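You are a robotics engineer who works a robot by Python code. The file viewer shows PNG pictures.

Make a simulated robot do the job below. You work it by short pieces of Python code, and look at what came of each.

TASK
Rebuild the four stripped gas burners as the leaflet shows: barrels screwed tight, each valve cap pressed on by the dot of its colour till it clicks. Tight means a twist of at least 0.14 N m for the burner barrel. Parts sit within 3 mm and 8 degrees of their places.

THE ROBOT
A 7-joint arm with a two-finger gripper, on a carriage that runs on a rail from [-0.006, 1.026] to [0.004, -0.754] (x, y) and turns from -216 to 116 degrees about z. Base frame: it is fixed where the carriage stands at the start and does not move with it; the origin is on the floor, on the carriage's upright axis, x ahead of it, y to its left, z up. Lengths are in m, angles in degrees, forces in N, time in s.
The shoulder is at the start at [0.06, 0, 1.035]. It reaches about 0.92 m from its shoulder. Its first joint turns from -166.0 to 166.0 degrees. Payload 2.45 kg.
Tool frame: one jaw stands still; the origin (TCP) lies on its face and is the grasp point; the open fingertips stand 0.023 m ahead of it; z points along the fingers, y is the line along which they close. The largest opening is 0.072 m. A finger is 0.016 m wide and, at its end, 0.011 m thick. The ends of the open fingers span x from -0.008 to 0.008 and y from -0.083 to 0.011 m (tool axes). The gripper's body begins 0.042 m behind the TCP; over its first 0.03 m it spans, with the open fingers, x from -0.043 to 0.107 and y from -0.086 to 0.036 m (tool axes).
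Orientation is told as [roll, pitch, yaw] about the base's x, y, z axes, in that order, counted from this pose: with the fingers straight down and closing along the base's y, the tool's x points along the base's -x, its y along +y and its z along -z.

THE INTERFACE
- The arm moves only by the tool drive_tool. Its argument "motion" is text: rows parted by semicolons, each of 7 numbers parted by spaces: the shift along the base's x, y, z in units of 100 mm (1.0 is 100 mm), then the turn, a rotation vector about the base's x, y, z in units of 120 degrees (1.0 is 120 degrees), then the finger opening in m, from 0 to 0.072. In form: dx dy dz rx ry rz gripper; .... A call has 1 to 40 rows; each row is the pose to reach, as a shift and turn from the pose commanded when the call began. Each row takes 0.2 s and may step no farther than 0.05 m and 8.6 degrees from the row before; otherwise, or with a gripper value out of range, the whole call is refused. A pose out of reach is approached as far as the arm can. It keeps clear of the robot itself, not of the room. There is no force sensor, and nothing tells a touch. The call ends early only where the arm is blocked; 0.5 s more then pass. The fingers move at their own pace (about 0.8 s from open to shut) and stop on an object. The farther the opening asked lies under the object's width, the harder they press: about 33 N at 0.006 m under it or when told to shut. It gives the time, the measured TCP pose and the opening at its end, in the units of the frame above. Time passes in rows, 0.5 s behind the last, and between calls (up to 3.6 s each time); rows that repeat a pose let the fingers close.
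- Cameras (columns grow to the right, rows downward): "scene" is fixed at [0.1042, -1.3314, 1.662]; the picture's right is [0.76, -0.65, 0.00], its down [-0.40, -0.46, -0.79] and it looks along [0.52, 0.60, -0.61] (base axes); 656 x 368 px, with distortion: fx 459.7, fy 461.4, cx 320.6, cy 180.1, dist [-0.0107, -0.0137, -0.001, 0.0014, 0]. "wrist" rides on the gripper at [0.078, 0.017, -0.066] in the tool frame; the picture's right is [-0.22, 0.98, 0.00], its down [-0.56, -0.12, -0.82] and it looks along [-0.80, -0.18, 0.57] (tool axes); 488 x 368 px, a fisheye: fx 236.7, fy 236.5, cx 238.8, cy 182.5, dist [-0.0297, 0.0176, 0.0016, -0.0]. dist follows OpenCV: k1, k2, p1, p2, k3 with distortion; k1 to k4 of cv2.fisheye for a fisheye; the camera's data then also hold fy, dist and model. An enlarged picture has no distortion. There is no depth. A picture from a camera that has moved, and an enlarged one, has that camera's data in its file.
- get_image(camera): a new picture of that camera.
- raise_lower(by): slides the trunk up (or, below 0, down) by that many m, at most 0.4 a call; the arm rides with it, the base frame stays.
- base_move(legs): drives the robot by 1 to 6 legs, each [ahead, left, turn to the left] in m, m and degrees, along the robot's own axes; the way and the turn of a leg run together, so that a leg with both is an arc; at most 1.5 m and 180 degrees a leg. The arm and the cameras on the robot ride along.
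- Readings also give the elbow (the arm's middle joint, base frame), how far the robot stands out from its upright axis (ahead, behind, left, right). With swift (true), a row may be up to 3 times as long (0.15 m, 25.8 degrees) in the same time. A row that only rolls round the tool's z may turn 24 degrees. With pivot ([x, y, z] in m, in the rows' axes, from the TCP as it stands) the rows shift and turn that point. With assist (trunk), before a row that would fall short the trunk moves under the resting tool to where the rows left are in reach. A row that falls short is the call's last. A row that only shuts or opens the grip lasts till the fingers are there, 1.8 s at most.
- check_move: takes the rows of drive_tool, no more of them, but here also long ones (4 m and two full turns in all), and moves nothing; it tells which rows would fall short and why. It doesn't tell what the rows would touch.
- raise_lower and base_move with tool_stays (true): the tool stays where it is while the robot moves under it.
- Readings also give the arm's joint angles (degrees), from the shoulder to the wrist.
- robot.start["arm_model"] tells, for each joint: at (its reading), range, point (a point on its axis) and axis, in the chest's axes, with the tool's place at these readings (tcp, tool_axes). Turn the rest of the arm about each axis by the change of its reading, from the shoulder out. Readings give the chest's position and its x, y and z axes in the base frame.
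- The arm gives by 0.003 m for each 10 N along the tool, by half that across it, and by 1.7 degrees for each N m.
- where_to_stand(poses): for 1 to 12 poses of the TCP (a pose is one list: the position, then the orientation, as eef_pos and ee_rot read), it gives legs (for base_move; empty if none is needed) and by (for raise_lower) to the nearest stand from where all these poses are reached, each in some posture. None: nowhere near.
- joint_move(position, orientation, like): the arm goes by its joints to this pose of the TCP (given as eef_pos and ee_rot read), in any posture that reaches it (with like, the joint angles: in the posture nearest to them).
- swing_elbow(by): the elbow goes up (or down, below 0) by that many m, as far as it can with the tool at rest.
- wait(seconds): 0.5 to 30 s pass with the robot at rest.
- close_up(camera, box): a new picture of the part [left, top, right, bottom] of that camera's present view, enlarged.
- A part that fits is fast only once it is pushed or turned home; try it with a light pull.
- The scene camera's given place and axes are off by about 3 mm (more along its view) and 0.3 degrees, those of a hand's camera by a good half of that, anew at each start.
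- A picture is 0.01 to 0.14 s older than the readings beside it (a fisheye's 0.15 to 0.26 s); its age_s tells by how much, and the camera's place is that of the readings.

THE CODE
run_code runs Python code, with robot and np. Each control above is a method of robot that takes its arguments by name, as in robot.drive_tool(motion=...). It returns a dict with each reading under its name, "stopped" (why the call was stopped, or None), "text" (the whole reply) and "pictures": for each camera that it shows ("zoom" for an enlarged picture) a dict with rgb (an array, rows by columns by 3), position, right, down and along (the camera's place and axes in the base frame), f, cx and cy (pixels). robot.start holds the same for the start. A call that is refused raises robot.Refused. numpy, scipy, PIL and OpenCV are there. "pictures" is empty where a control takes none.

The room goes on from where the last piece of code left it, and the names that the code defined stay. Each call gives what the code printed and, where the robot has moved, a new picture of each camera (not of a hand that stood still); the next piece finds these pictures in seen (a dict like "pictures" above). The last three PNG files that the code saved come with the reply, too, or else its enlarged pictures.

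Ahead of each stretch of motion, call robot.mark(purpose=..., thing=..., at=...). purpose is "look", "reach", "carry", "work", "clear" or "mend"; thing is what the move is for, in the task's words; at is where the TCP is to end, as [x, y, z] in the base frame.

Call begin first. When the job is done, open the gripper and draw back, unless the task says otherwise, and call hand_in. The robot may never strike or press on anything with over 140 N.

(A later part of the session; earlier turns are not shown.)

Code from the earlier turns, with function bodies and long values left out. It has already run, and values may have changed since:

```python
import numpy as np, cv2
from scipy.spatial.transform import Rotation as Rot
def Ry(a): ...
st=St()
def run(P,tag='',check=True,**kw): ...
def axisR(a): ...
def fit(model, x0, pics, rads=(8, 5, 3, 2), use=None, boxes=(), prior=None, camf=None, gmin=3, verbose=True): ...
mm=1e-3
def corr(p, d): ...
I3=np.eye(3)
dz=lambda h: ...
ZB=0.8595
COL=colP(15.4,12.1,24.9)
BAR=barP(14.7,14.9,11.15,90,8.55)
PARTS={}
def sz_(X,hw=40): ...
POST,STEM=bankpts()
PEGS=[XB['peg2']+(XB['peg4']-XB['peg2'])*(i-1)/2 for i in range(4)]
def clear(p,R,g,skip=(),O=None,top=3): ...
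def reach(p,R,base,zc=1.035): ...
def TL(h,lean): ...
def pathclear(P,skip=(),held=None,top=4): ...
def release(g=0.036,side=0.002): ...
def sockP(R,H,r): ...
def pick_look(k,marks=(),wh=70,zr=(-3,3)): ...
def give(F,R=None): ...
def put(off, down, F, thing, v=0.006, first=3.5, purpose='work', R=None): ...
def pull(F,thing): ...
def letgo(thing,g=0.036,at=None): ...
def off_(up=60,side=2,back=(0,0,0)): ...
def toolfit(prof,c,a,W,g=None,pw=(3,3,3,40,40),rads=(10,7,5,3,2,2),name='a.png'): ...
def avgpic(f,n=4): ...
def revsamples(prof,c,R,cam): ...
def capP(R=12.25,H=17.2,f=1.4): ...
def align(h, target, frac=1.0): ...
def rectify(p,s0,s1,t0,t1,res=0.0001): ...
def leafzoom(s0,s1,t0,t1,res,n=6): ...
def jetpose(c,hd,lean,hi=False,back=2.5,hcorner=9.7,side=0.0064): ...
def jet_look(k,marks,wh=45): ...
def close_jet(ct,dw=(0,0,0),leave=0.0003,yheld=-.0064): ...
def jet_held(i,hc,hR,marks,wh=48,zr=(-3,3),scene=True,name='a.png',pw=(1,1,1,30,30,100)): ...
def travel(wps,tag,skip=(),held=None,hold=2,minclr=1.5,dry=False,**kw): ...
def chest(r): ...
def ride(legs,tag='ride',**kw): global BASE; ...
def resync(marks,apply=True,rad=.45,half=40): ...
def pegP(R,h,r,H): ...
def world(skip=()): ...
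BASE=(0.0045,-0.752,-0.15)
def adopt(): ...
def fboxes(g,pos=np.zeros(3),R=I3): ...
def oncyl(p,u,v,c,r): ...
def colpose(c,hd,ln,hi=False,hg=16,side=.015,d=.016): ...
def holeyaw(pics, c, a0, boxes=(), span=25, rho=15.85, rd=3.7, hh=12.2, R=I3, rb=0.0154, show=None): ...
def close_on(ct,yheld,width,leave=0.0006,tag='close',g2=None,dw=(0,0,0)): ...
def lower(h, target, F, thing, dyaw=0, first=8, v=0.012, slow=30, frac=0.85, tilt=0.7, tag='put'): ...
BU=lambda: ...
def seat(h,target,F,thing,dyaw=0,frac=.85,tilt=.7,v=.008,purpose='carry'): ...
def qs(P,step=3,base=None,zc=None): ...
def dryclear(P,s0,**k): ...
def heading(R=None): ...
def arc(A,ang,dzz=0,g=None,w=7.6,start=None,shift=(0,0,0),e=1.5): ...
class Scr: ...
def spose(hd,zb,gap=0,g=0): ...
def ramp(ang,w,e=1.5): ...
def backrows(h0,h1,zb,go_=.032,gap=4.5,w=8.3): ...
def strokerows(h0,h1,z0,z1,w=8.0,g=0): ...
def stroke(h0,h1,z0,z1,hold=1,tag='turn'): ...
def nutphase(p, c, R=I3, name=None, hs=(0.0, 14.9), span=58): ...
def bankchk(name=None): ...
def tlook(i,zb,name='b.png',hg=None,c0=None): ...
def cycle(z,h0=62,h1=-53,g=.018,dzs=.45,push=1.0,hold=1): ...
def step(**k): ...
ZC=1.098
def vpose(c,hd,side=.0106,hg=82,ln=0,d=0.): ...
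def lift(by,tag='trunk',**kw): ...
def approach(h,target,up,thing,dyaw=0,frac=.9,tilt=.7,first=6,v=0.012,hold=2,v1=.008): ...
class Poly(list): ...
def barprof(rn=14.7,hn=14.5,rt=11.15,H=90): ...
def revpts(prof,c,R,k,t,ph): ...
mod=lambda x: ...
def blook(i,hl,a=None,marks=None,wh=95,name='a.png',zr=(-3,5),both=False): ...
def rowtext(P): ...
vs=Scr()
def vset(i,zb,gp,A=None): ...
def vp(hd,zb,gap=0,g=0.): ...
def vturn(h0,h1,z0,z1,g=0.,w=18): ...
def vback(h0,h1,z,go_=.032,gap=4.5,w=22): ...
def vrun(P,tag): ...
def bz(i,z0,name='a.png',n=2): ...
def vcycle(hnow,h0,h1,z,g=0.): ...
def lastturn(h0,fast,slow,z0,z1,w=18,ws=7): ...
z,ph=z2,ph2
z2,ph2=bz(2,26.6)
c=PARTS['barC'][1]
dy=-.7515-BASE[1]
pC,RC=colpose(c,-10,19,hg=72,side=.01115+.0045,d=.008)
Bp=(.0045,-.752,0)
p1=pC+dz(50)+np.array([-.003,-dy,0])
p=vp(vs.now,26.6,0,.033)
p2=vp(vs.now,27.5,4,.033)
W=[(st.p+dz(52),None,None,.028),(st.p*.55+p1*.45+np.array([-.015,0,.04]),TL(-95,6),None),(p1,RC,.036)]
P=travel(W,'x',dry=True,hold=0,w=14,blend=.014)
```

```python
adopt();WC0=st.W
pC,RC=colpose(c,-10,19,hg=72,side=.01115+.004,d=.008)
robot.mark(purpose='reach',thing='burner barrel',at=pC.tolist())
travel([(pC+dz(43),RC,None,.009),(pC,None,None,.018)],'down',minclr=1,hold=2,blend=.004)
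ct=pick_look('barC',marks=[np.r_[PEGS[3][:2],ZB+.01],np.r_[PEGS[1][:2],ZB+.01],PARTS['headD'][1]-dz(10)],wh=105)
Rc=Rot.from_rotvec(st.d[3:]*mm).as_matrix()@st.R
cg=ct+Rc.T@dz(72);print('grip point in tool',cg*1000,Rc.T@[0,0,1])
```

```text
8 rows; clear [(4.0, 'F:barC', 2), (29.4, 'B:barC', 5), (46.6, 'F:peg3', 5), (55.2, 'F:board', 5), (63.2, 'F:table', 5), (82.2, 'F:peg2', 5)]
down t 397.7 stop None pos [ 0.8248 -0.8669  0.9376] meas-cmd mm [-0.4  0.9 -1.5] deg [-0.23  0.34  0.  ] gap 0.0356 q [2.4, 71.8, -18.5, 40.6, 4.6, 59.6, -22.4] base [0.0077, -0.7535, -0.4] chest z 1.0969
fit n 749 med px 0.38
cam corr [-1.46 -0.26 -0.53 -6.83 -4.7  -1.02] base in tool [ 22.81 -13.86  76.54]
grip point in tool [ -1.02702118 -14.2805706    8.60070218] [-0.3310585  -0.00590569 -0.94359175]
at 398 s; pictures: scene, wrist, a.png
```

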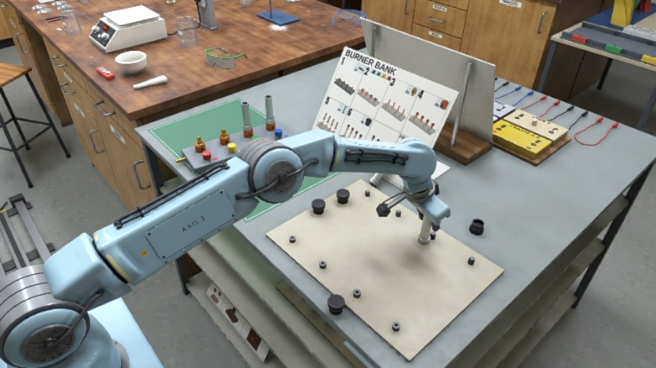

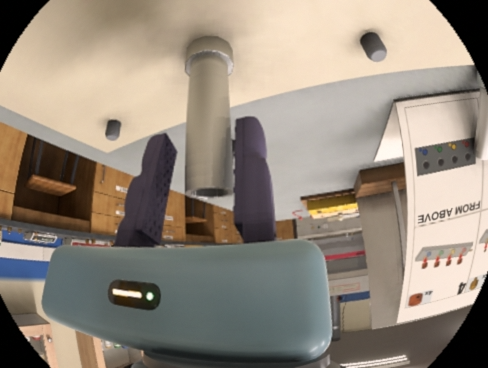

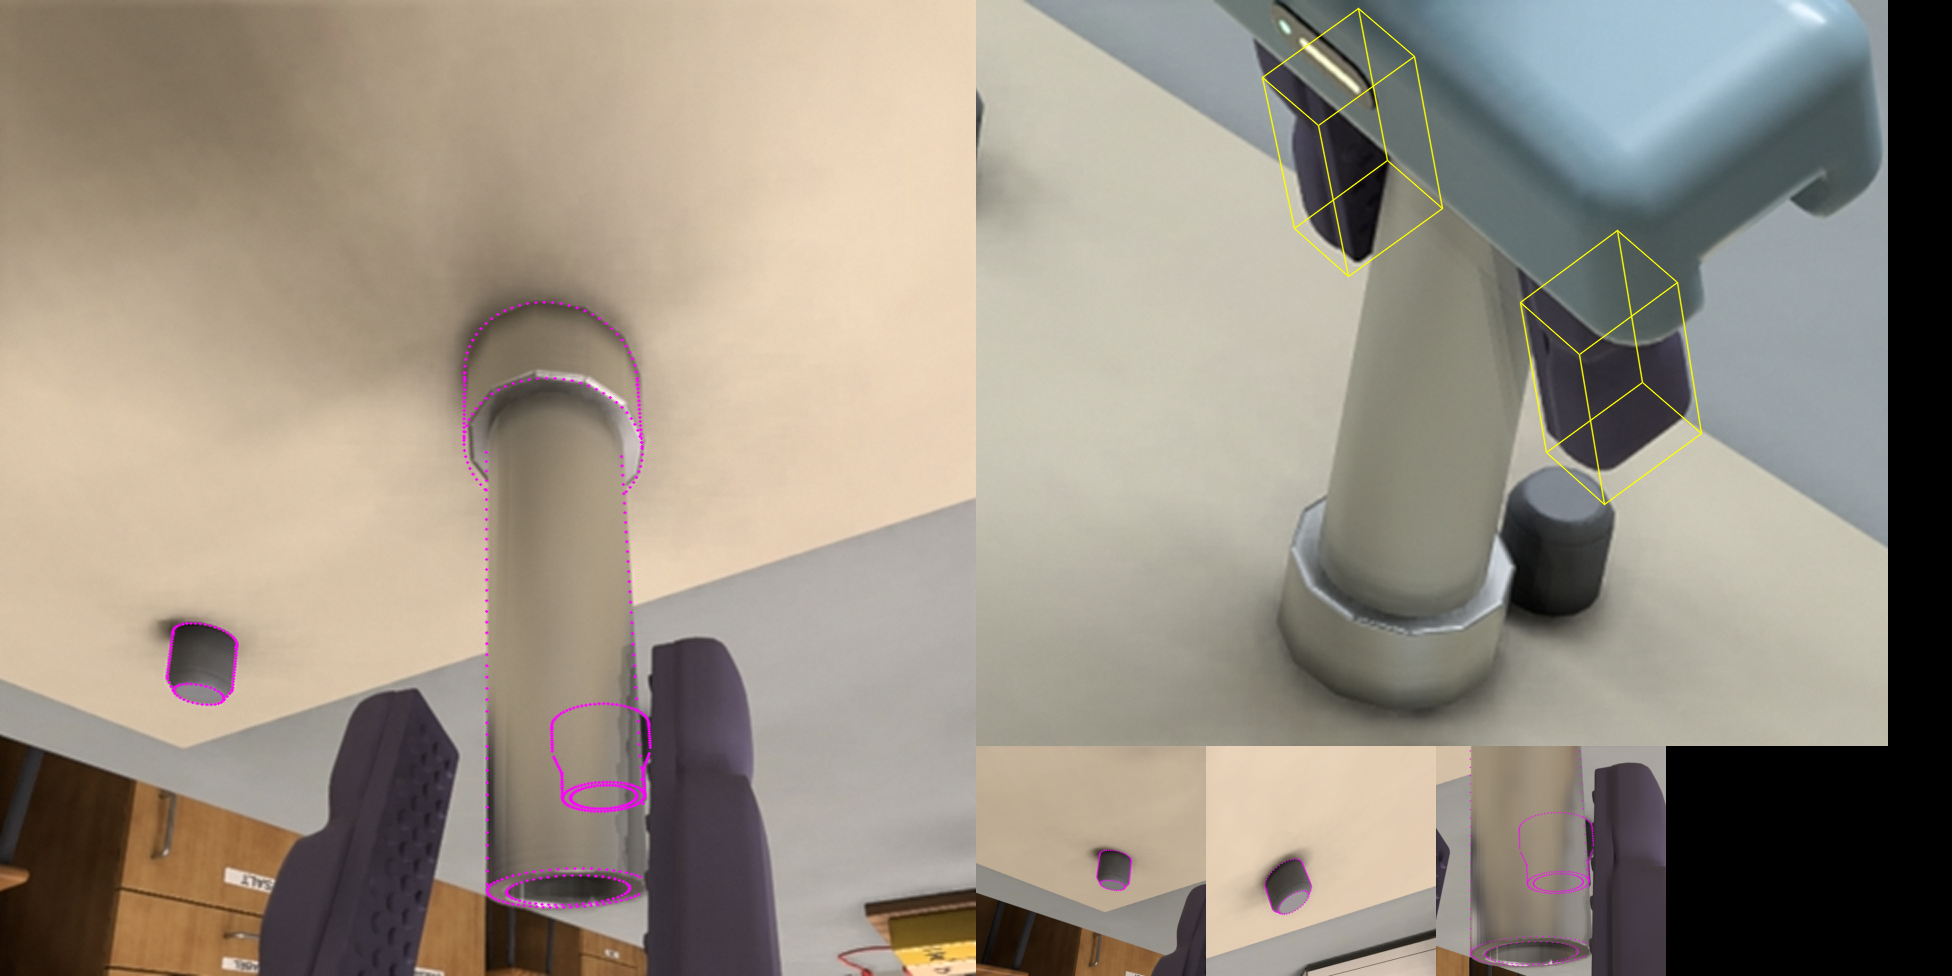

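```python
adopt();aC=Rc.T@np.array([0,0,1.]);aC[1]=0;aC/=np.linalg.norm(aC)
robot.mark(purpose='reach',thing='burner barrel',at=st.p.tolist())
g_=close_on(cg,-.0106,.0223,g2=0.0);hc=g_-aC*.072;hR=axisR(aC);print(hc,st.last['finger_gap'])
assert .019<st.last['finger_gap']<.023
del PARTS['barC']
dy=.35;Rp=TL(125,19.2);ph=POST[1]+dz(60)-Rp@hc;p1=ph+np.array([.002,-dy,0]);print(reach(p1,Rp,BASE,ZC))
robot.mark(purpose='carry',thing='burner barrel',at=ph.tolist())
W=[(st.p+dz(10),None,None,.007),(st.p+dz(60)+np.array([-.008,0,0]),None,None,.022),(np.r_[(st.p[:2]+p1[:2])/2+[-.025,0],p1[2]],TL(50,19.2),None,.04),(p1,Rp,None,.04)]
P=travel(W,'carry',held=(BAR,hc,hR,.021),hold=0,blend=.02,w=12,dry=True);qs(P,3);print(robot.check_move(motion=rowtext(P))['text'])
```

```text
close t 398.8 stop None pos [ 0.8242 -0.8704  0.937 ] meas-cmd mm [ 1.   0.7 -1.5] deg [-0.23  0.34  0.  ] gap 0.0201 q [2.6, 71.7, -18.4, 40.9, 4.7, 59.3, -22.6] base [0.0077, -0.7535, -0.4] chest z 1.0969
[ 0.02280961 -0.0106      0.07654049] 0.0201
0.658
17 rows; clear [(0.2, 'H:board', 0), (4.8, 'H:peg3', 0), (8.2, 'H:table', 0), (45.9, 'F:peg3', 0), (47.9, 'H:headA', 11), (55.7, 'F:board', 0)]
0 [ 0.823 -0.871  0.941] [  3.  71. -18.  41.   5.  59. -23.] 0.0 0.711 0.0
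3 [ 0.817 -0.87   0.987] [  2.  67. -18.  44.   4.  62. -24.] 0.0 0.7069 0.0
6 [ 0.766 -0.795  1.007] [ -4.  55. -18.  66.  18.  55. -60.] 0.0 0.6566 0.0
9 [ 0.717 -0.713  1.016] [-10.  50. -18.  75.  23.  61. -96.] 0.0 0.6265 0.0
12 [ 0.693 -0.645  1.016] [ -14.   51.  -18.   72.   18.   74. -126.] 0.0 0.6371 0.0
15 [ 0.67  -0.58   1.016] [ -20.   54.  -18.   66.    9.   87. -153.] 0.0 0.6558 0.0
16 [ 0.667 -0.573  1.016] [ -21.   55.  -18.   65.    7.   89. -156.] 0.0 0.6582 0.0
every row is in reach
at 399 s; pictures: scene, wrist
```

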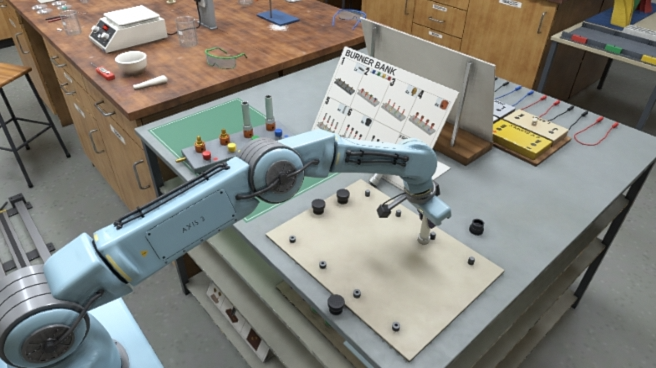

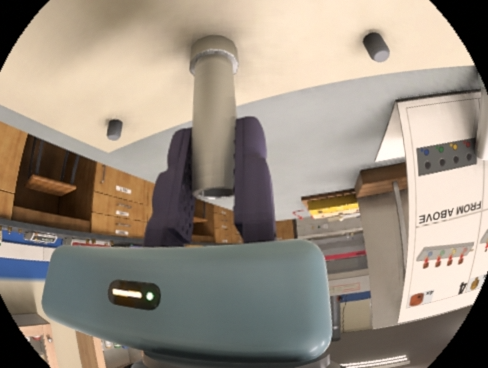

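```python
run(P,'carry',swift=True)
assert st.last['finger_gap']>.019
ride([[0,dy,0]])
assert st.last['finger_gap']>.019
h=blook(1,hc,a=st.R@aC,both=True)
```

```text
carry t 402.6 stop None pos [ 0.6698 -0.5704  1.0145] meas-cmd mm [ 2.6  2.8 -1.4] deg [-0.38 -0.5   0.14] gap 0.0201 q [-0.6, 55.5, 24.2, 65.0, -25.3, 80.8, -131.7] base [0.0077, -0.7535, -0.4] chest z 1.0974
ride t 405.2 stop None pos [ 0.6677 -0.2199  1.0151] meas-cmd mm [ 0.3  1.9 -0.8] deg [-0.3  -0.44 -0.12] gap 0.0201 q [-0.5, 55.5, 24.2, 65.0, -25.2, 80.7, -131.5] base [0.0034, -0.4002, -0.5] chest z 1.0971
BASE [ 0.0025 -0.3987 -0.5271] [1.0, -0.0092, -0.0001]
fit n 1639 med px 0.4
wrist [ 2.89 -0.62 60.88] [-0.15  0.52]
scene [ 3.43  0.31 60.91] [-0.18  0.28]
fit n 550 med px 0.41
cam corr [ 0.36 -0.83  0.95 -4.95 -3.94  0.52] in tool [ 22.96 -10.18  75.71] [-0.327 -0.001 -0.945] | base off [ 2.94 -0.54 61.08] tilt [-0.11  0.21] phase 20.4
at 405 s; pictures: scene, wrist, a.png
```

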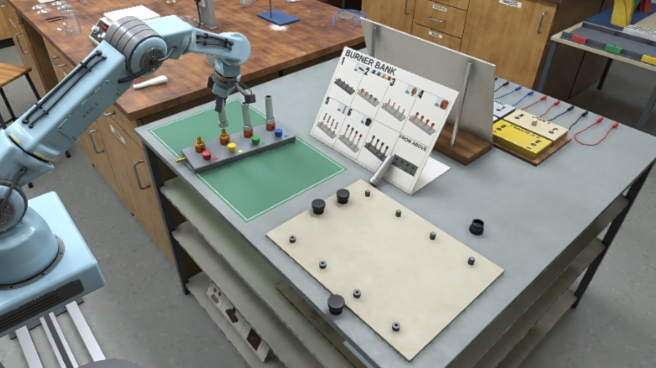

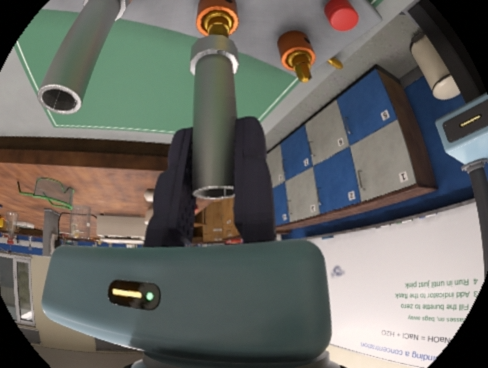

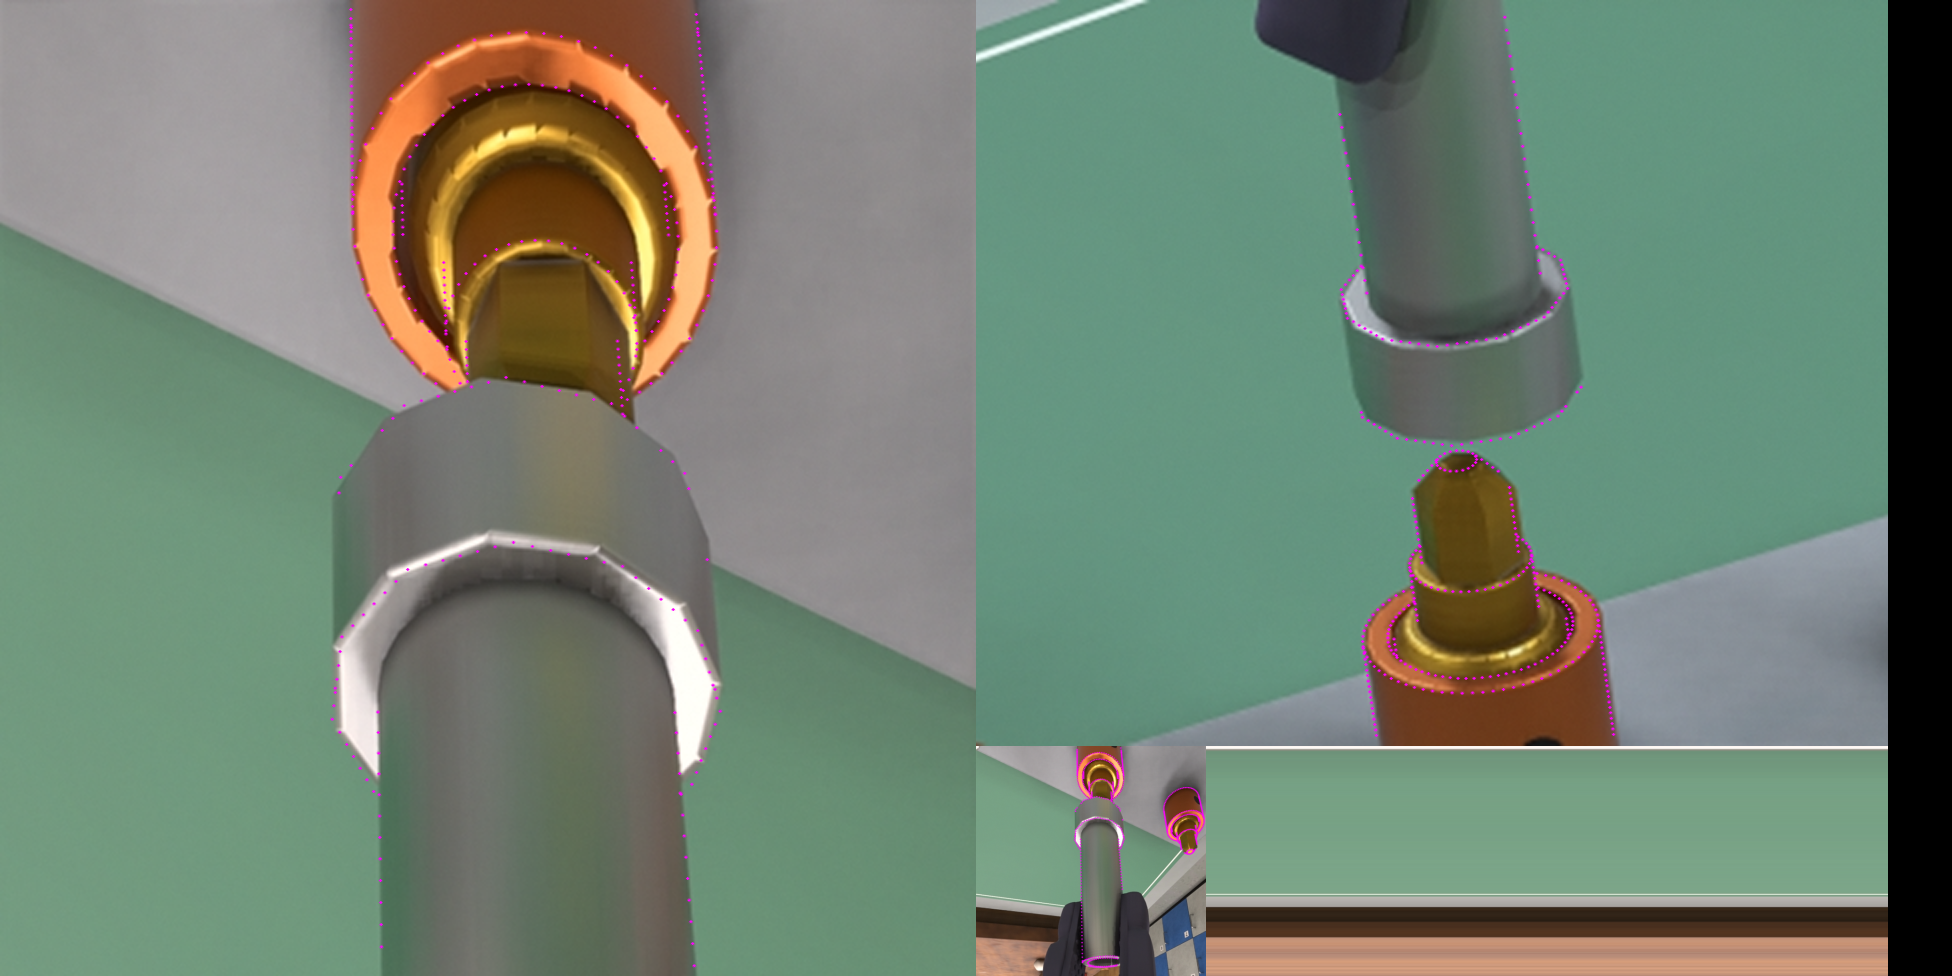

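```python
def refit_collars(ks=('col1','col2')):
    WS=world();names=[None]*(len(WS)-len(PARTS))+list(PARTS);idx=[names.index(k) for k in ks]
    Ss=[avgpic(lambda:sz_(PARTS[k][1]+dz(15),28),2) for k in ks];pics=list(st.W)+Ss;nw=len(st.W)
    B=fboxes(st.last['finger_gap'],st.p+st.d[:3]*mm,st.R)
    def mod(x):
        S=list(WS)
        for n,j in enumerate(idx): S[j]=(COL,POST[int(ks[n][-1])-1]+np.r_[x[6+2*n:8+2*n],0]*mm,I3)
        return S+[h]
    x=fit(mod,np.zeros(6+2*len(ks)),pics,(8,5,3,2),use=BU(),boxes=B,prior=lambda x:x/np.r_[2,2,2,3,3,3,[1]*(2*len(ks))],camf=lambda x,j,p:corr(p,x[:6]) if j<nw else p)
    print(x.round(2))
    for n,j in enumerate(idx): PARTS[ks[n]]=mod(x)[j]
refit_collars()
h=blook(1,hc,a=st.R@aC,both=True)
```

```text
fit n 3191 med px 0.4
[ 0.5   0.01 -0.45  2.05  0.71 -1.44  0.68  0.38  0.59  0.25]
fit n 1778 med px 0.35
wrist [ 3.45 -0.32 60.64] [-0.1   0.38]
scene [ 3.64  0.67 60.68] [-0.25  0.26]
fit n 574 med px 0.44
cam corr [ 0.9  -0.85  0.44 -2.5  -3.1  -0.67] in tool [ 22.96 -10.09  76.16] [-0.337 -0.006 -0.942] | base off [ 3.34 -0.17 60.41] tilt [-0.17  0.73] phase 25.4
at 405 s; pictures: a.png
```

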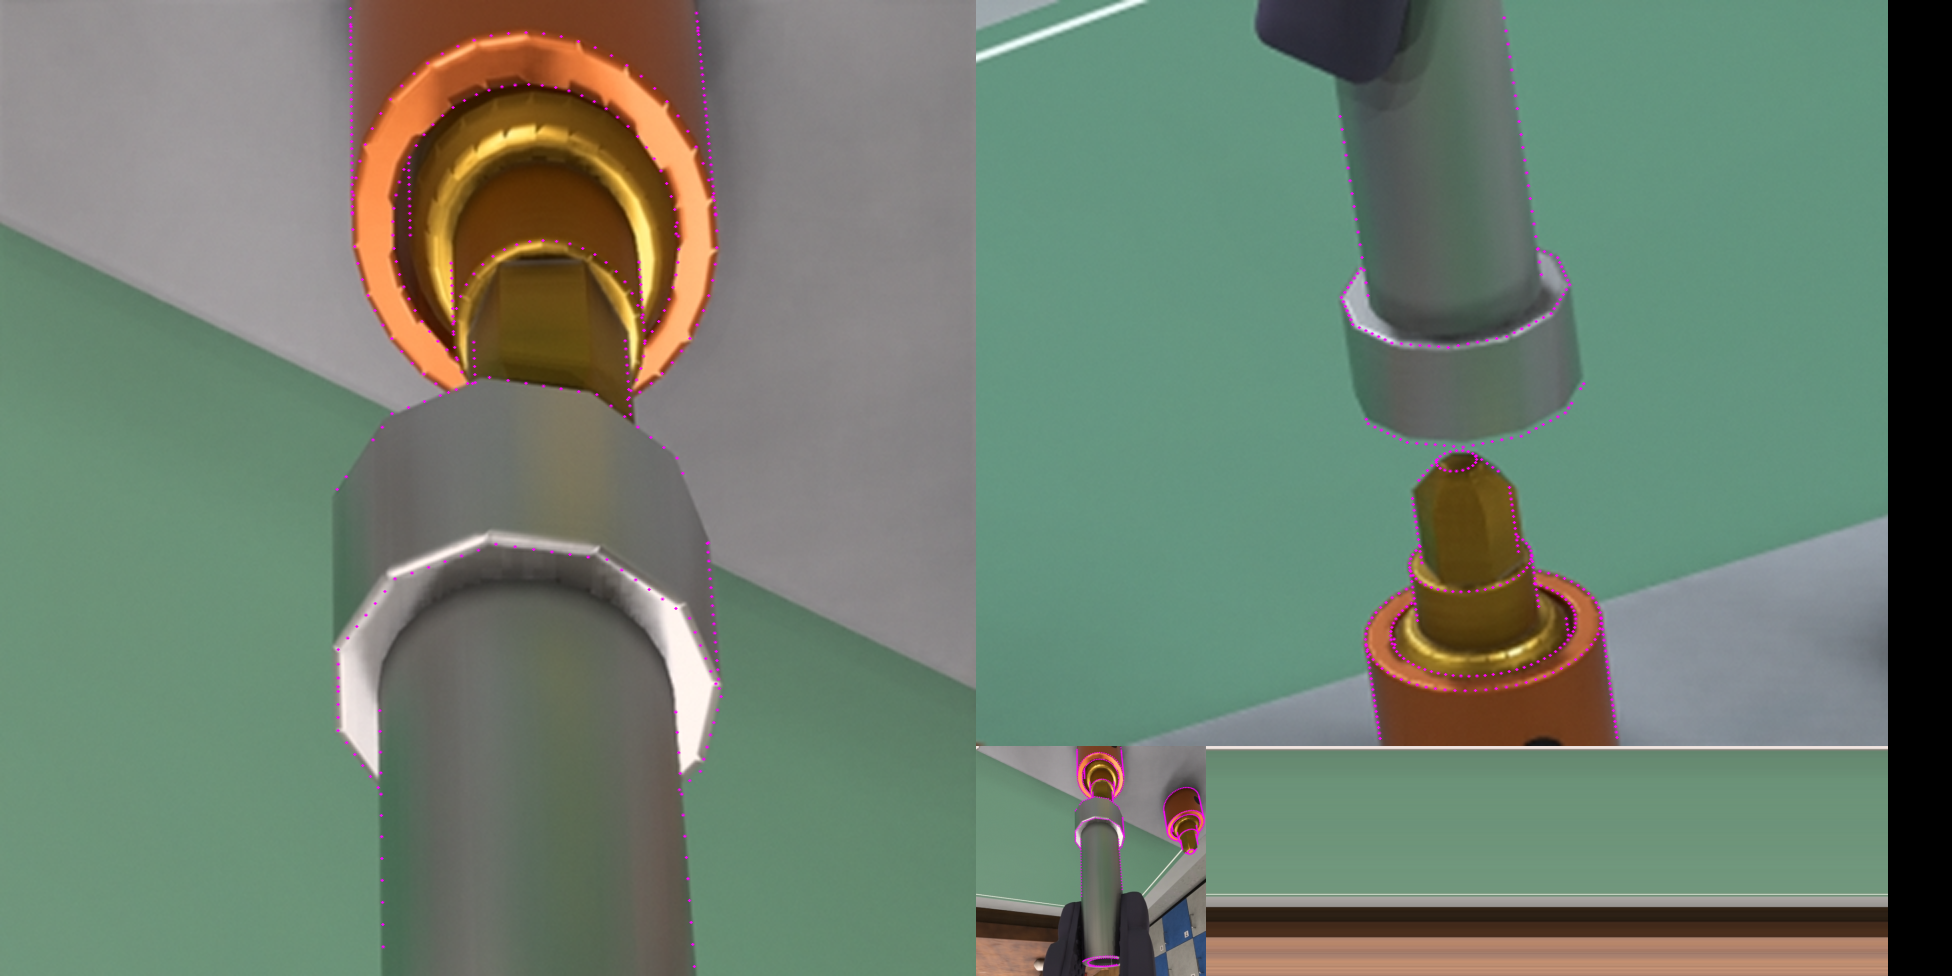

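```python
h=(h[0],POST[1]+np.array([3.35,0.0,60.6])*mm,Rot.from_rotvec(np.radians([-.35,-.15,0])).as_matrix())
hl=approach(h,POST[1],38.5,'burner barrel',frac=.95,tilt=.8,first=5,v=.007,hold=3)
h=blook(1,hc,a=st.R@aC,both=True)
```

```text
approach t 407.5 stop None pos [ 0.6654 -0.2211  0.9922] meas-cmd mm [ 0.1  1.9 -2. ] deg [-0.53 -0.64 -0.15] gap 0.0201 q [-0.2, 56.6, 24.3, 67.0, -24.4, 77.1, -130.6] base [0.0034, -0.3997, -0.5] chest z 1.0971
fit n 1478 med px 0.31
wrist [ 0.47  0.77 38.64] [-0.13  0.31]
scene [ 1.6   1.   37.55] [-0.24  0.08]
fit n 507 med px 0.39
cam corr [-0.02  1.42  0.44 -4.71 -5.64  0.05] in tool [24.12 -9.77 75.33] [-0.334 -0.005 -0.943] | base off [ 0.88 -0.34 38.85] tilt [-0.15  0.39] phase 24.1
at 407 s; pictures: scene, wrist, a.png
```

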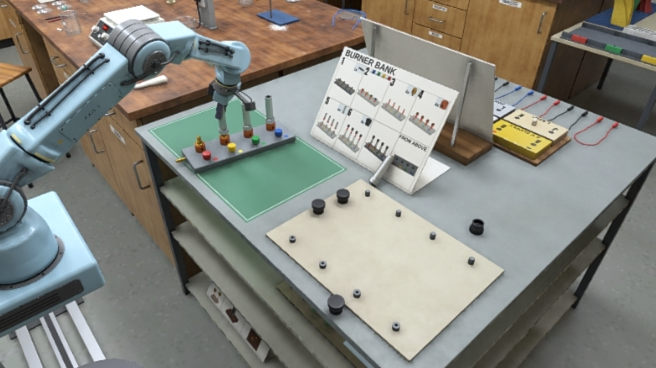

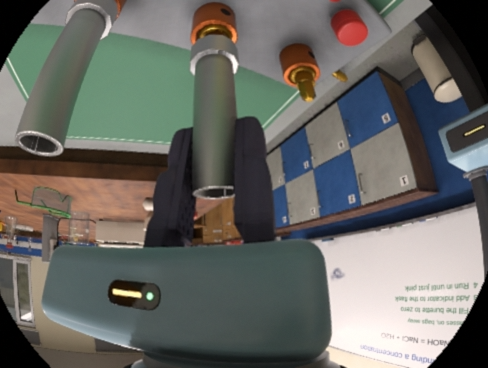

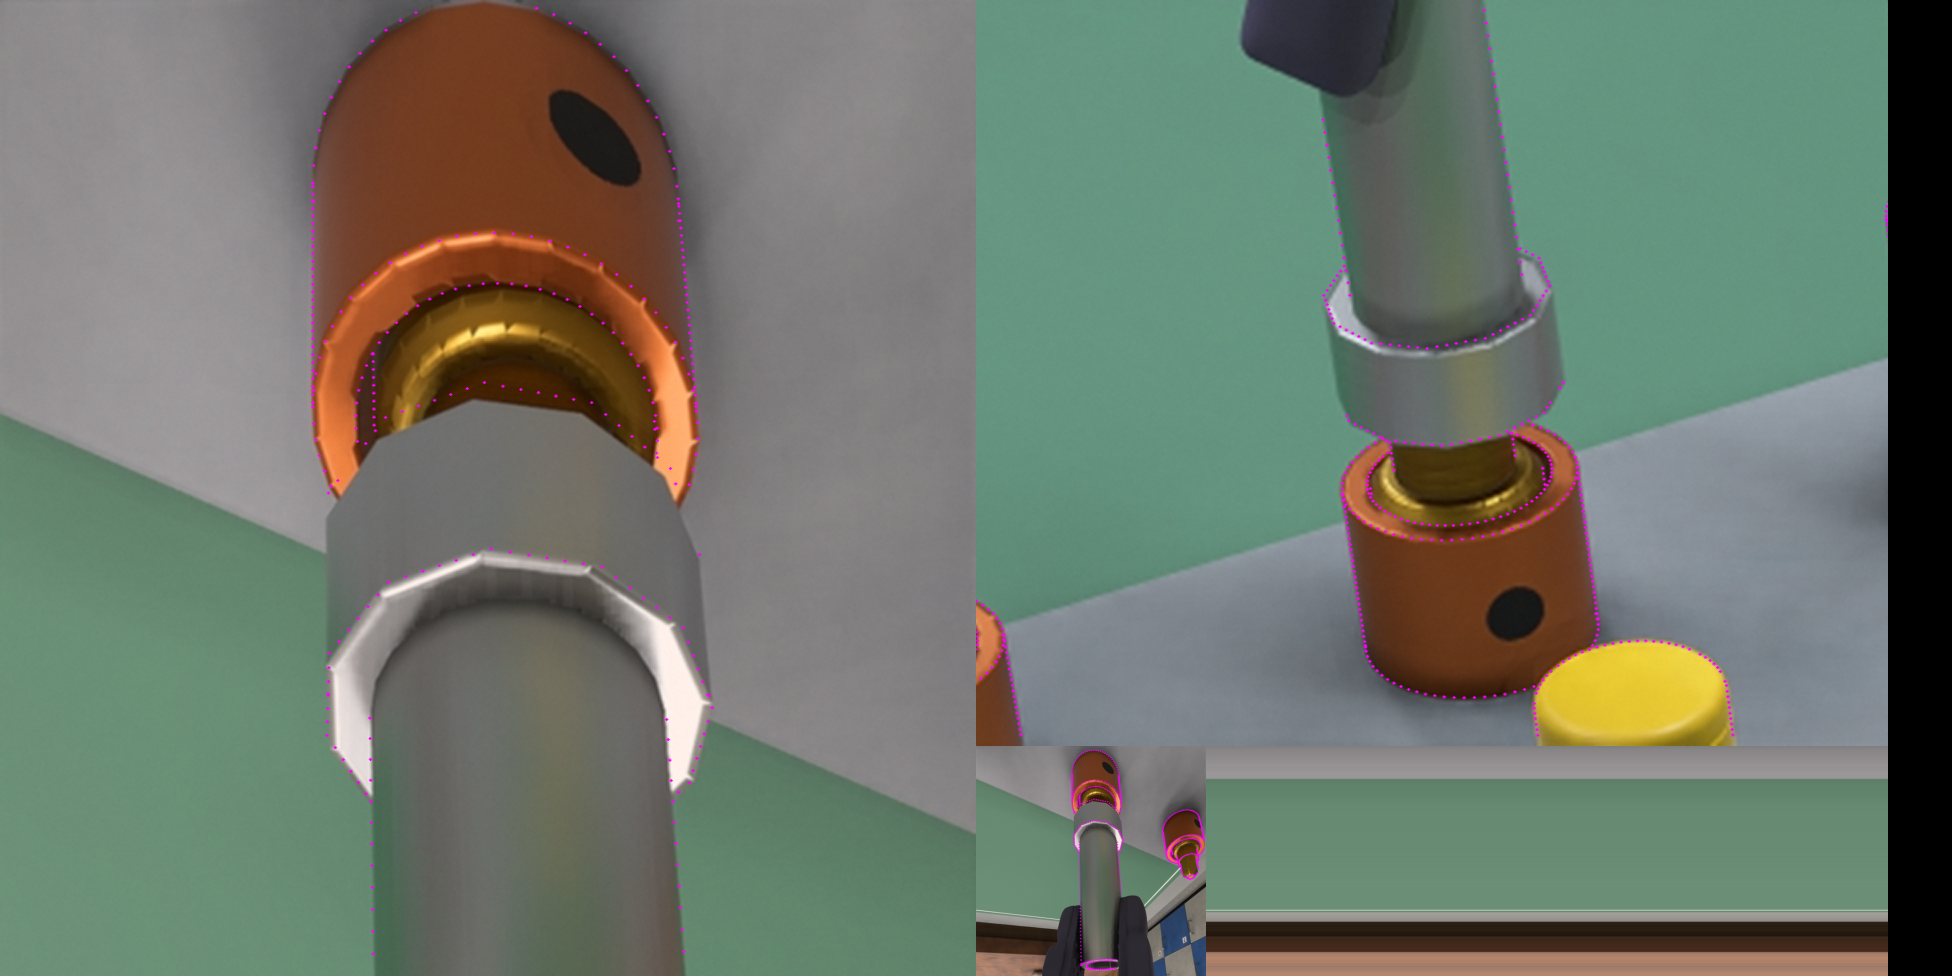

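```python
sh=np.array([-.75,.2,0])*mm
robot.mark(purpose='carry',thing='burner barrel',at=(st.p+sh-dz(7)).tolist())
p0=st.p+sh
run([(p0-dz(z_),st.R,st.g) for z_ in(.3,1,2.2,3.8,5.4,6.6,7)],'lower')
h=blook(1,hc+st.R.T@dz(1.5),a=st.R@aC,both=True)
```

```text
lower t 408.9 stop None pos [ 0.665  -0.2208  0.986 ] meas-cmd mm [ 0.4  2.  -1.2] deg [-0.72 -0.54 -0.08] gap 0.0201 q [-0.2, 57.0, 24.2, 67.3, -24.3, 76.4, -130.3] base [0.0034, -0.3997, -0.5] chest z 1.0968
fit n 1477 med px 0.31
wrist [-0.06 -0.19 33.27] [0.02 0.11]
scene [ 0.03  0.11 32.44] [-0.17  0.08]
fit n 558 med px 0.44
cam corr [ 0.34 -0.04  1.97 -3.96 -5.8  -0.15] in tool [22.93 -9.93 76.29] [-0.335 -0.01  -0.942] | base off [-0.16 -0.23 32.94] tilt [0.04 0.56] phase 24.2
at 409 s; pictures: scene, wrist, a.png
```

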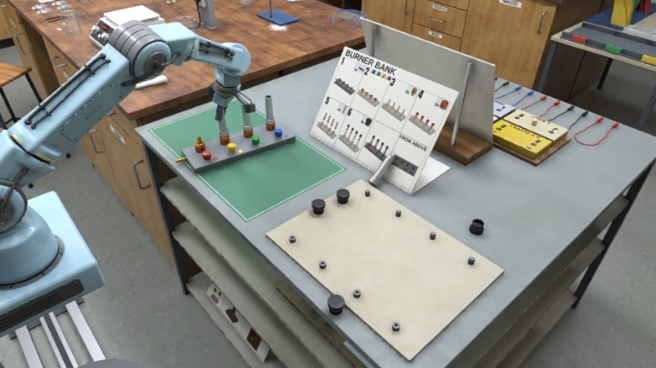

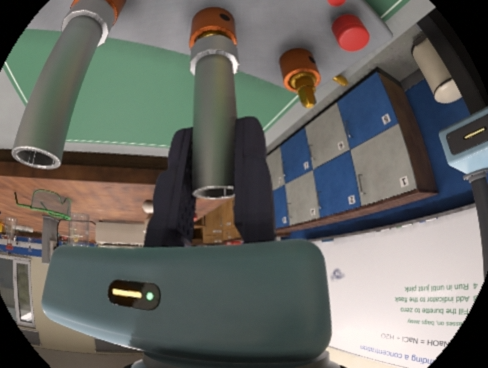

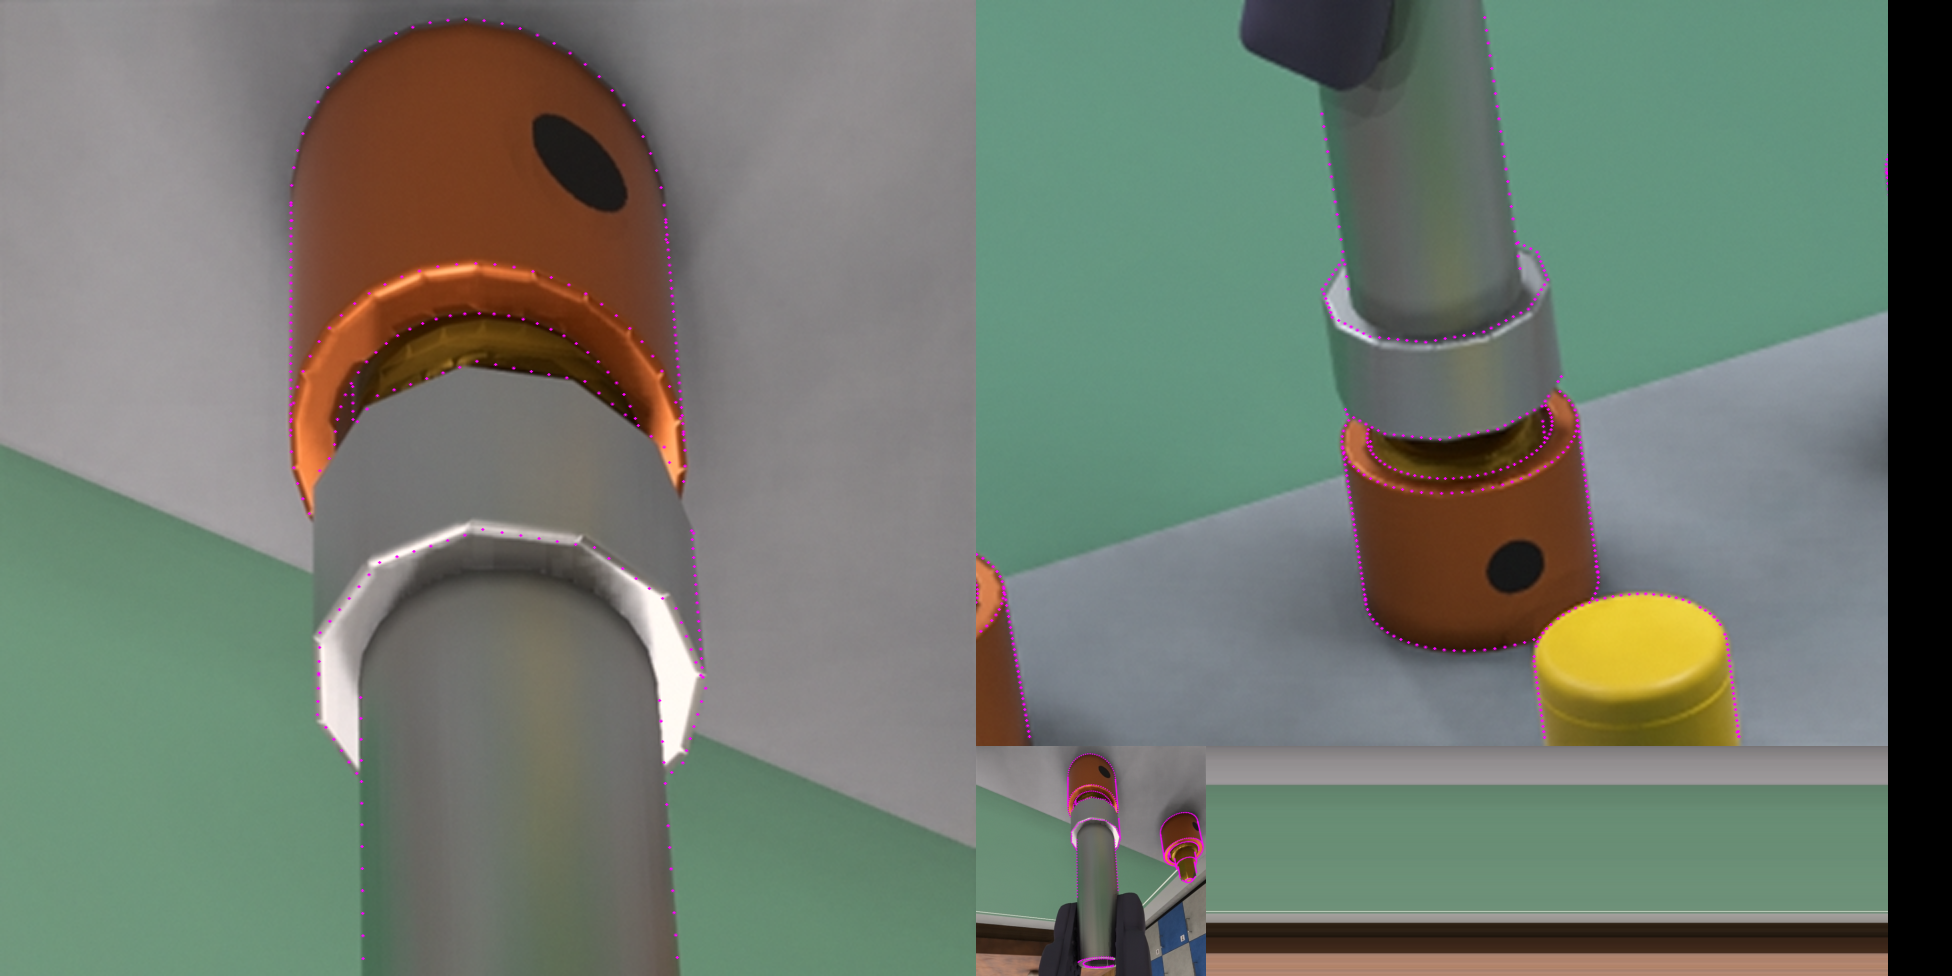

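```python
z,ph=bz(1,32.6,None)
gpC=hc+aC*.072;gpC[1]=-.0102
vset(1,31.4,gpC);vs.ax=st.R@aC;print(vs.h,vs.ax,(vs.A-POST[1])*1000)
P=vturn(vs.h,vs.h-285,31.4,30.0,w=13);PARTS.pop('jet2',None)
print(len(P),pathclear(P,top=3),max(reach(p,R,BASE,ZC) for p,R,g in P))
robot.mark(purpose='work',thing='burner barrel',at=P[-1][0].tolist())
run(P+[P[-1]],'turn',swift=True);vs.now=vs.h-285
z2,ph2=bz(1,z-1.2);x=bankchk();print('== dz',round(z2-z,2),'slip',round((ph2-ph+285+15)%30-15,1));z,ph=z2,ph2
```

```text
barrel 2 xy [-0.03  0.02] z 32.51 phase 24.0
124.85088016171628 [ 0.00076405 -0.00297642  0.99999528] [ -1.01597007   0.36117916 103.34476974]
24 [(25.2, 'B:bar3', 23), (27.2, 'B:bar4', 23), (39.4, 'F:bar3', 20)] 0.7031
turn t 414.1 stop None pos [ 0.6776 -0.2209  0.9853] meas-cmd mm [-0.2  1.2 -0.5] deg [ 0.1  -0.51  0.12] gap 0.0201 q [-35.8, 76.7, -67.4, 46.2, 12.3, 125.2, 108.9] base [0.0034, -0.3997, -0.5] chest z 1.0994
barrel 2 xy [-0.02  0.01] z 31.32 phase 12.8
bank shift mm / turn deg [0.01 0.   0.02]
== dz -1.19 slip 3.8
at 414 s; pictures: scene, wrist, a.png
```

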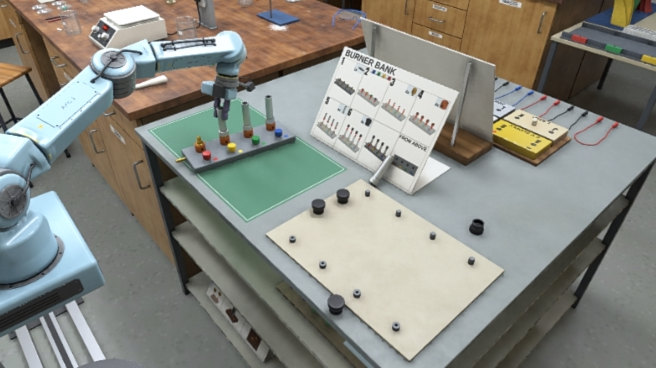

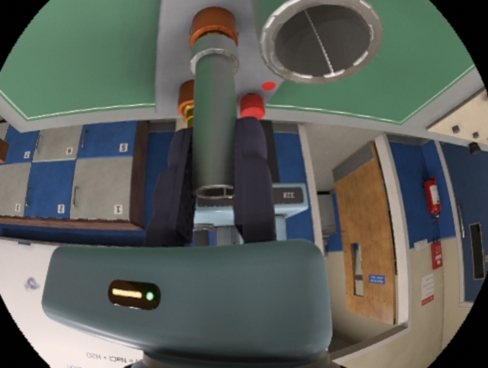

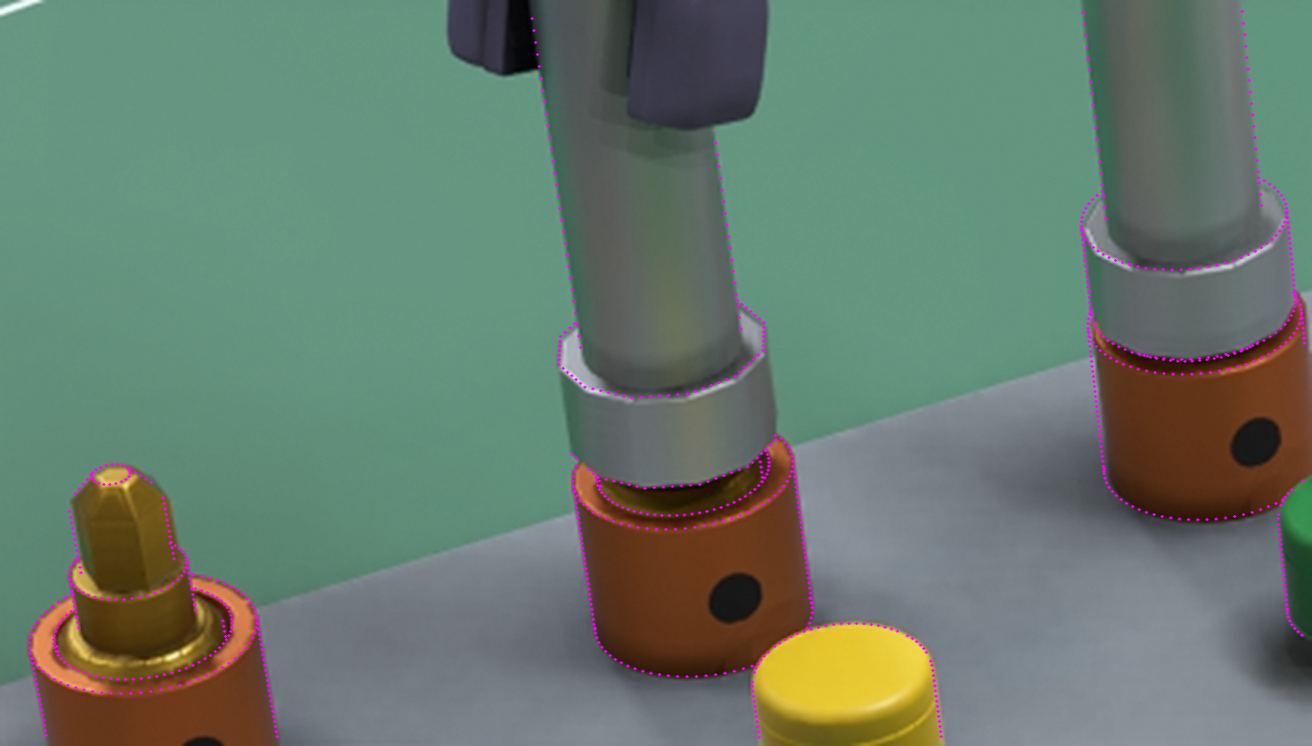

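```python
Rl=vs.R.copy();dl=np.degrees(np.arctan2(-aC[0],-aC[2]));print(dl,Ry(dl).T@aC,Ry(-dl).T@aC)
sg=1 if abs((Ry(dl).T@aC)[0])<.01 else -1
def vpl(hd,zb,gap,g,f):
    R=Rot.from_rotvec(vs.ax*np.radians(hd-vs.h)).as_matrix()@Rl@Ry(sg*dl*f);gp=gpC*(1-f)+np.array([0,-.0106,.008])*f
    return (vs.A+vs.ax*(zb-vs.z+1.5*f)*mm-R@(gp-np.array([0,gap*mm,0])),R,g)
h0,h1=vs.now,140;zz=z-.3;P=[vpl(h0,zz,0,.032,0),vpl(h0,zz,3.2,.032,0)];S=ramp(h1-h0,21,2);n=len(S)
for j,s in enumerate(S): P.append(vpl(h0+(h1-h0)*s,zz,4.5*min(1,(n-1-j)/2+.1),.032,min(1,s*2)))
vs.R=Rl@Ry(sg*dl);vs.gp=np.array([0,-.0106,.008]);vs.A=vs.A+vs.ax*.0015
p=vp(140,zz,0,.032);print(np.abs(p[0]-P[-1][0]).max());P[-1]=p
P+=[(p[0],p[1],0.)]+vturn(140,-157,zz,z-1.0-297/240);print(len(P))
robot.mark(purpose='work',thing='burner barrel',at=P[-1][0].tolist())
run(P,'turn',swift=True);vs.now=-157
z2,ph2=bz(1,z-1.24);x=bankchk();print('== dz',round(z2-z,2),'slip',round((ph2-ph+297+15)%30-15,1));d_=z2-z;z,ph=z2,ph2
for n in range(2):
    if d_>-1.05 or np.abs(x).max()>.4: break
    vcycle(vs.now,140,-157,z);z2,ph2=bz(1,z-1.24);x=bankchk();print('== dz',round(z2-z,2),'slip',round((ph2-ph+297+15)%30-15,1));d_=z2-z;z,ph=z2,ph2
```

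```text
19.333385151414696 [-0.  0. -1.] [-0.62478993  0.         -0.7807929 ]
0.0003447192485075967
39
turn t 422.6 stop None pos [ 0.6756 -0.2225  0.9878] meas-cmd mm [0.7 1.1 1.2] deg [ 0.21 -0.43 -0.3 ] gap 0.021 q [-45.3, 69.8, -67.5, 71.0, 36.3, 91.4, 110.9] base [0.0034, -0.3997, -0.5] chest z 1.0995
barrel 2 xy [-0.04  0.02] z 30.04 phase 14.6
bank shift mm / turn deg [0.01 0.01 0.01]
== dz -1.28 slip -1.2
turn t 431.4 stop None pos [ 0.6753 -0.2224  0.9844] meas-cmd mm [ 0.4  1.2 -0.9] deg [ 0.15 -0.56 -0.4 ] gap 0.02 q [-45.3, 69.9, -67.6, 70.9, 36.5, 91.3, 111.2] base [0.0034, -0.3997, -0.5] chest z 1.0974
barrel 2 xy [-0.05  0.03] z 28.83 phase 24.8
bank shift mm / turn deg [0.02 0.   0.01]
== dz -1.21 slip 7.3
turn t 440.0 stop None pos [ 0.6749 -0.2232  0.9839] meas-cmd mm [-0.   0.4 -0.2] deg [ 0.04 -0.28 -0.3 ] gap 0.0212 q [-45.5, 70.5, -68.4, 71.0, 36.8, 92.1, 110.4] base [0.0034, -0.3997, -0.5] chest z 1.0976
barrel 2 xy [-0.05  0.03] z 27.62 phase 26.5
bank shift mm / turn deg [0.01 0.01 0.01]
== dz -1.21 slip -1.3
at 440 s; pictures: scene, wrist, a.png
```

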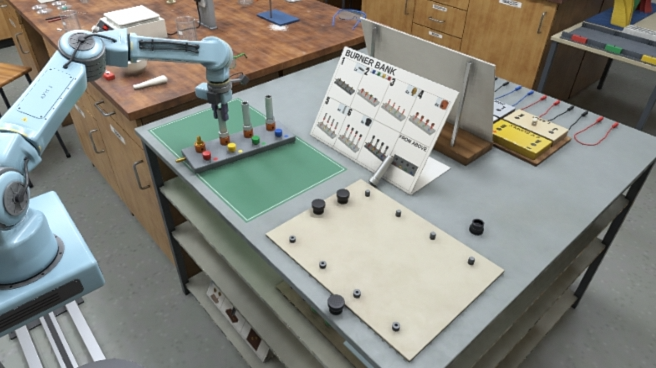

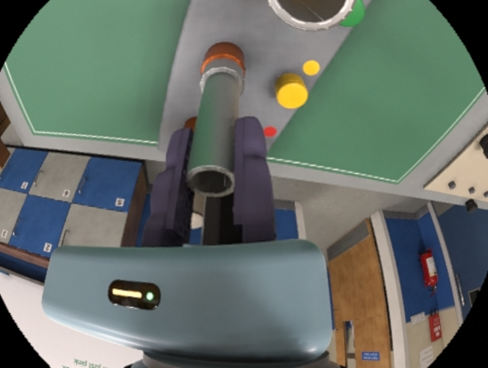

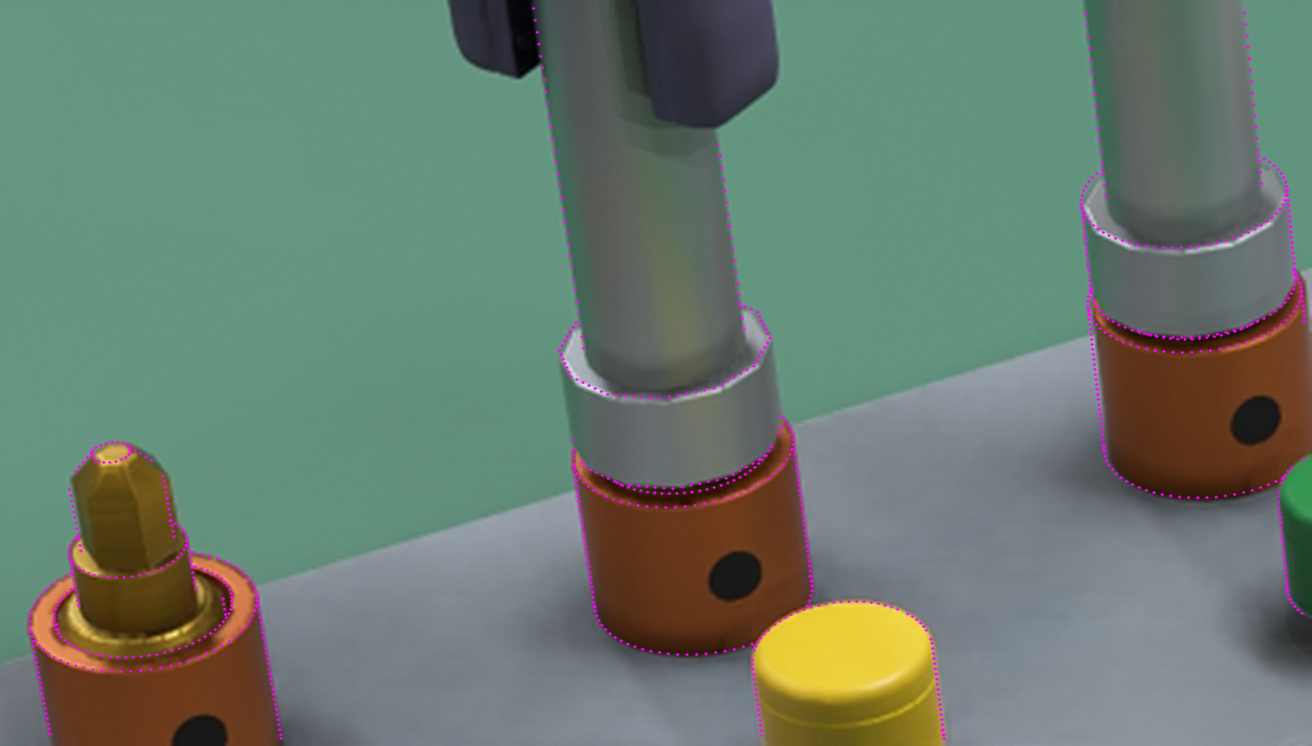

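```python
def vlast(i,z,ph,h0,left,over=32):
    P=vback(vs.now,h0,z-.3);p=vp(h0,z-.3,0,P[-1][2]);P[-1]=p;P+=[(p[0],p[1],0.)]
    Q_=lastturn(h0,left-18,18+over,z-.3,26.2)
    robot.mark(purpose='work',thing='burner barrel',at=Q_[-1][0].tolist())
    if len(P)+len(Q_)<=40: run(P+Q_,'tighten',swift=True)
    else: run(P,'regrip',swift=True);run(Q_,'tighten',swift=True)
    vs.now=h0-left-over
    z2,ph2=bz(i,26.6);x=bankchk();print('== dz',round(z2-z,2),'-> turned about',round((z-z2)*240),'of',left+over,'; lost mod 30:',round((ph2-ph+left+over)%30,1));return z2,ph2
z2,ph2=vlast(1,z,ph,146,275)
```

```text
regrip t 444.6 stop None pos [ 0.6641 -0.2206  0.9836] meas-cmd mm [-0.7  2.  -1.3] deg [-0.09 -0.46  0.2 ] gap 0.0216 q [-12.1, 51.6, 8.9, 74.2, -25.9, 63.8, -141.3] base [0.0034, -0.3997, -0.5] chest z 1.0976
tighten t 449.5 stop None pos [ 0.6752 -0.2234  0.9834] meas-cmd mm [ 1.   0.4 -0.3] deg [ 0.09 -0.48  0.9 ] gap 0.0216 q [-45.8, 70.9, -69.1, 71.5, 37.7, 92.1, 112.8] base [0.0034, -0.3997, -0.5] chest z 1.0988
barrel 2 xy [-0.04  0.02] z 26.44 phase 23.2
bank shift mm / turn deg [0.   0.01 0.01]
== dz -1.18 -> turned about 283 of 307 ; lost mod 30: 3.7
at 449 s; pictures: scene, wrist, a.png
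```

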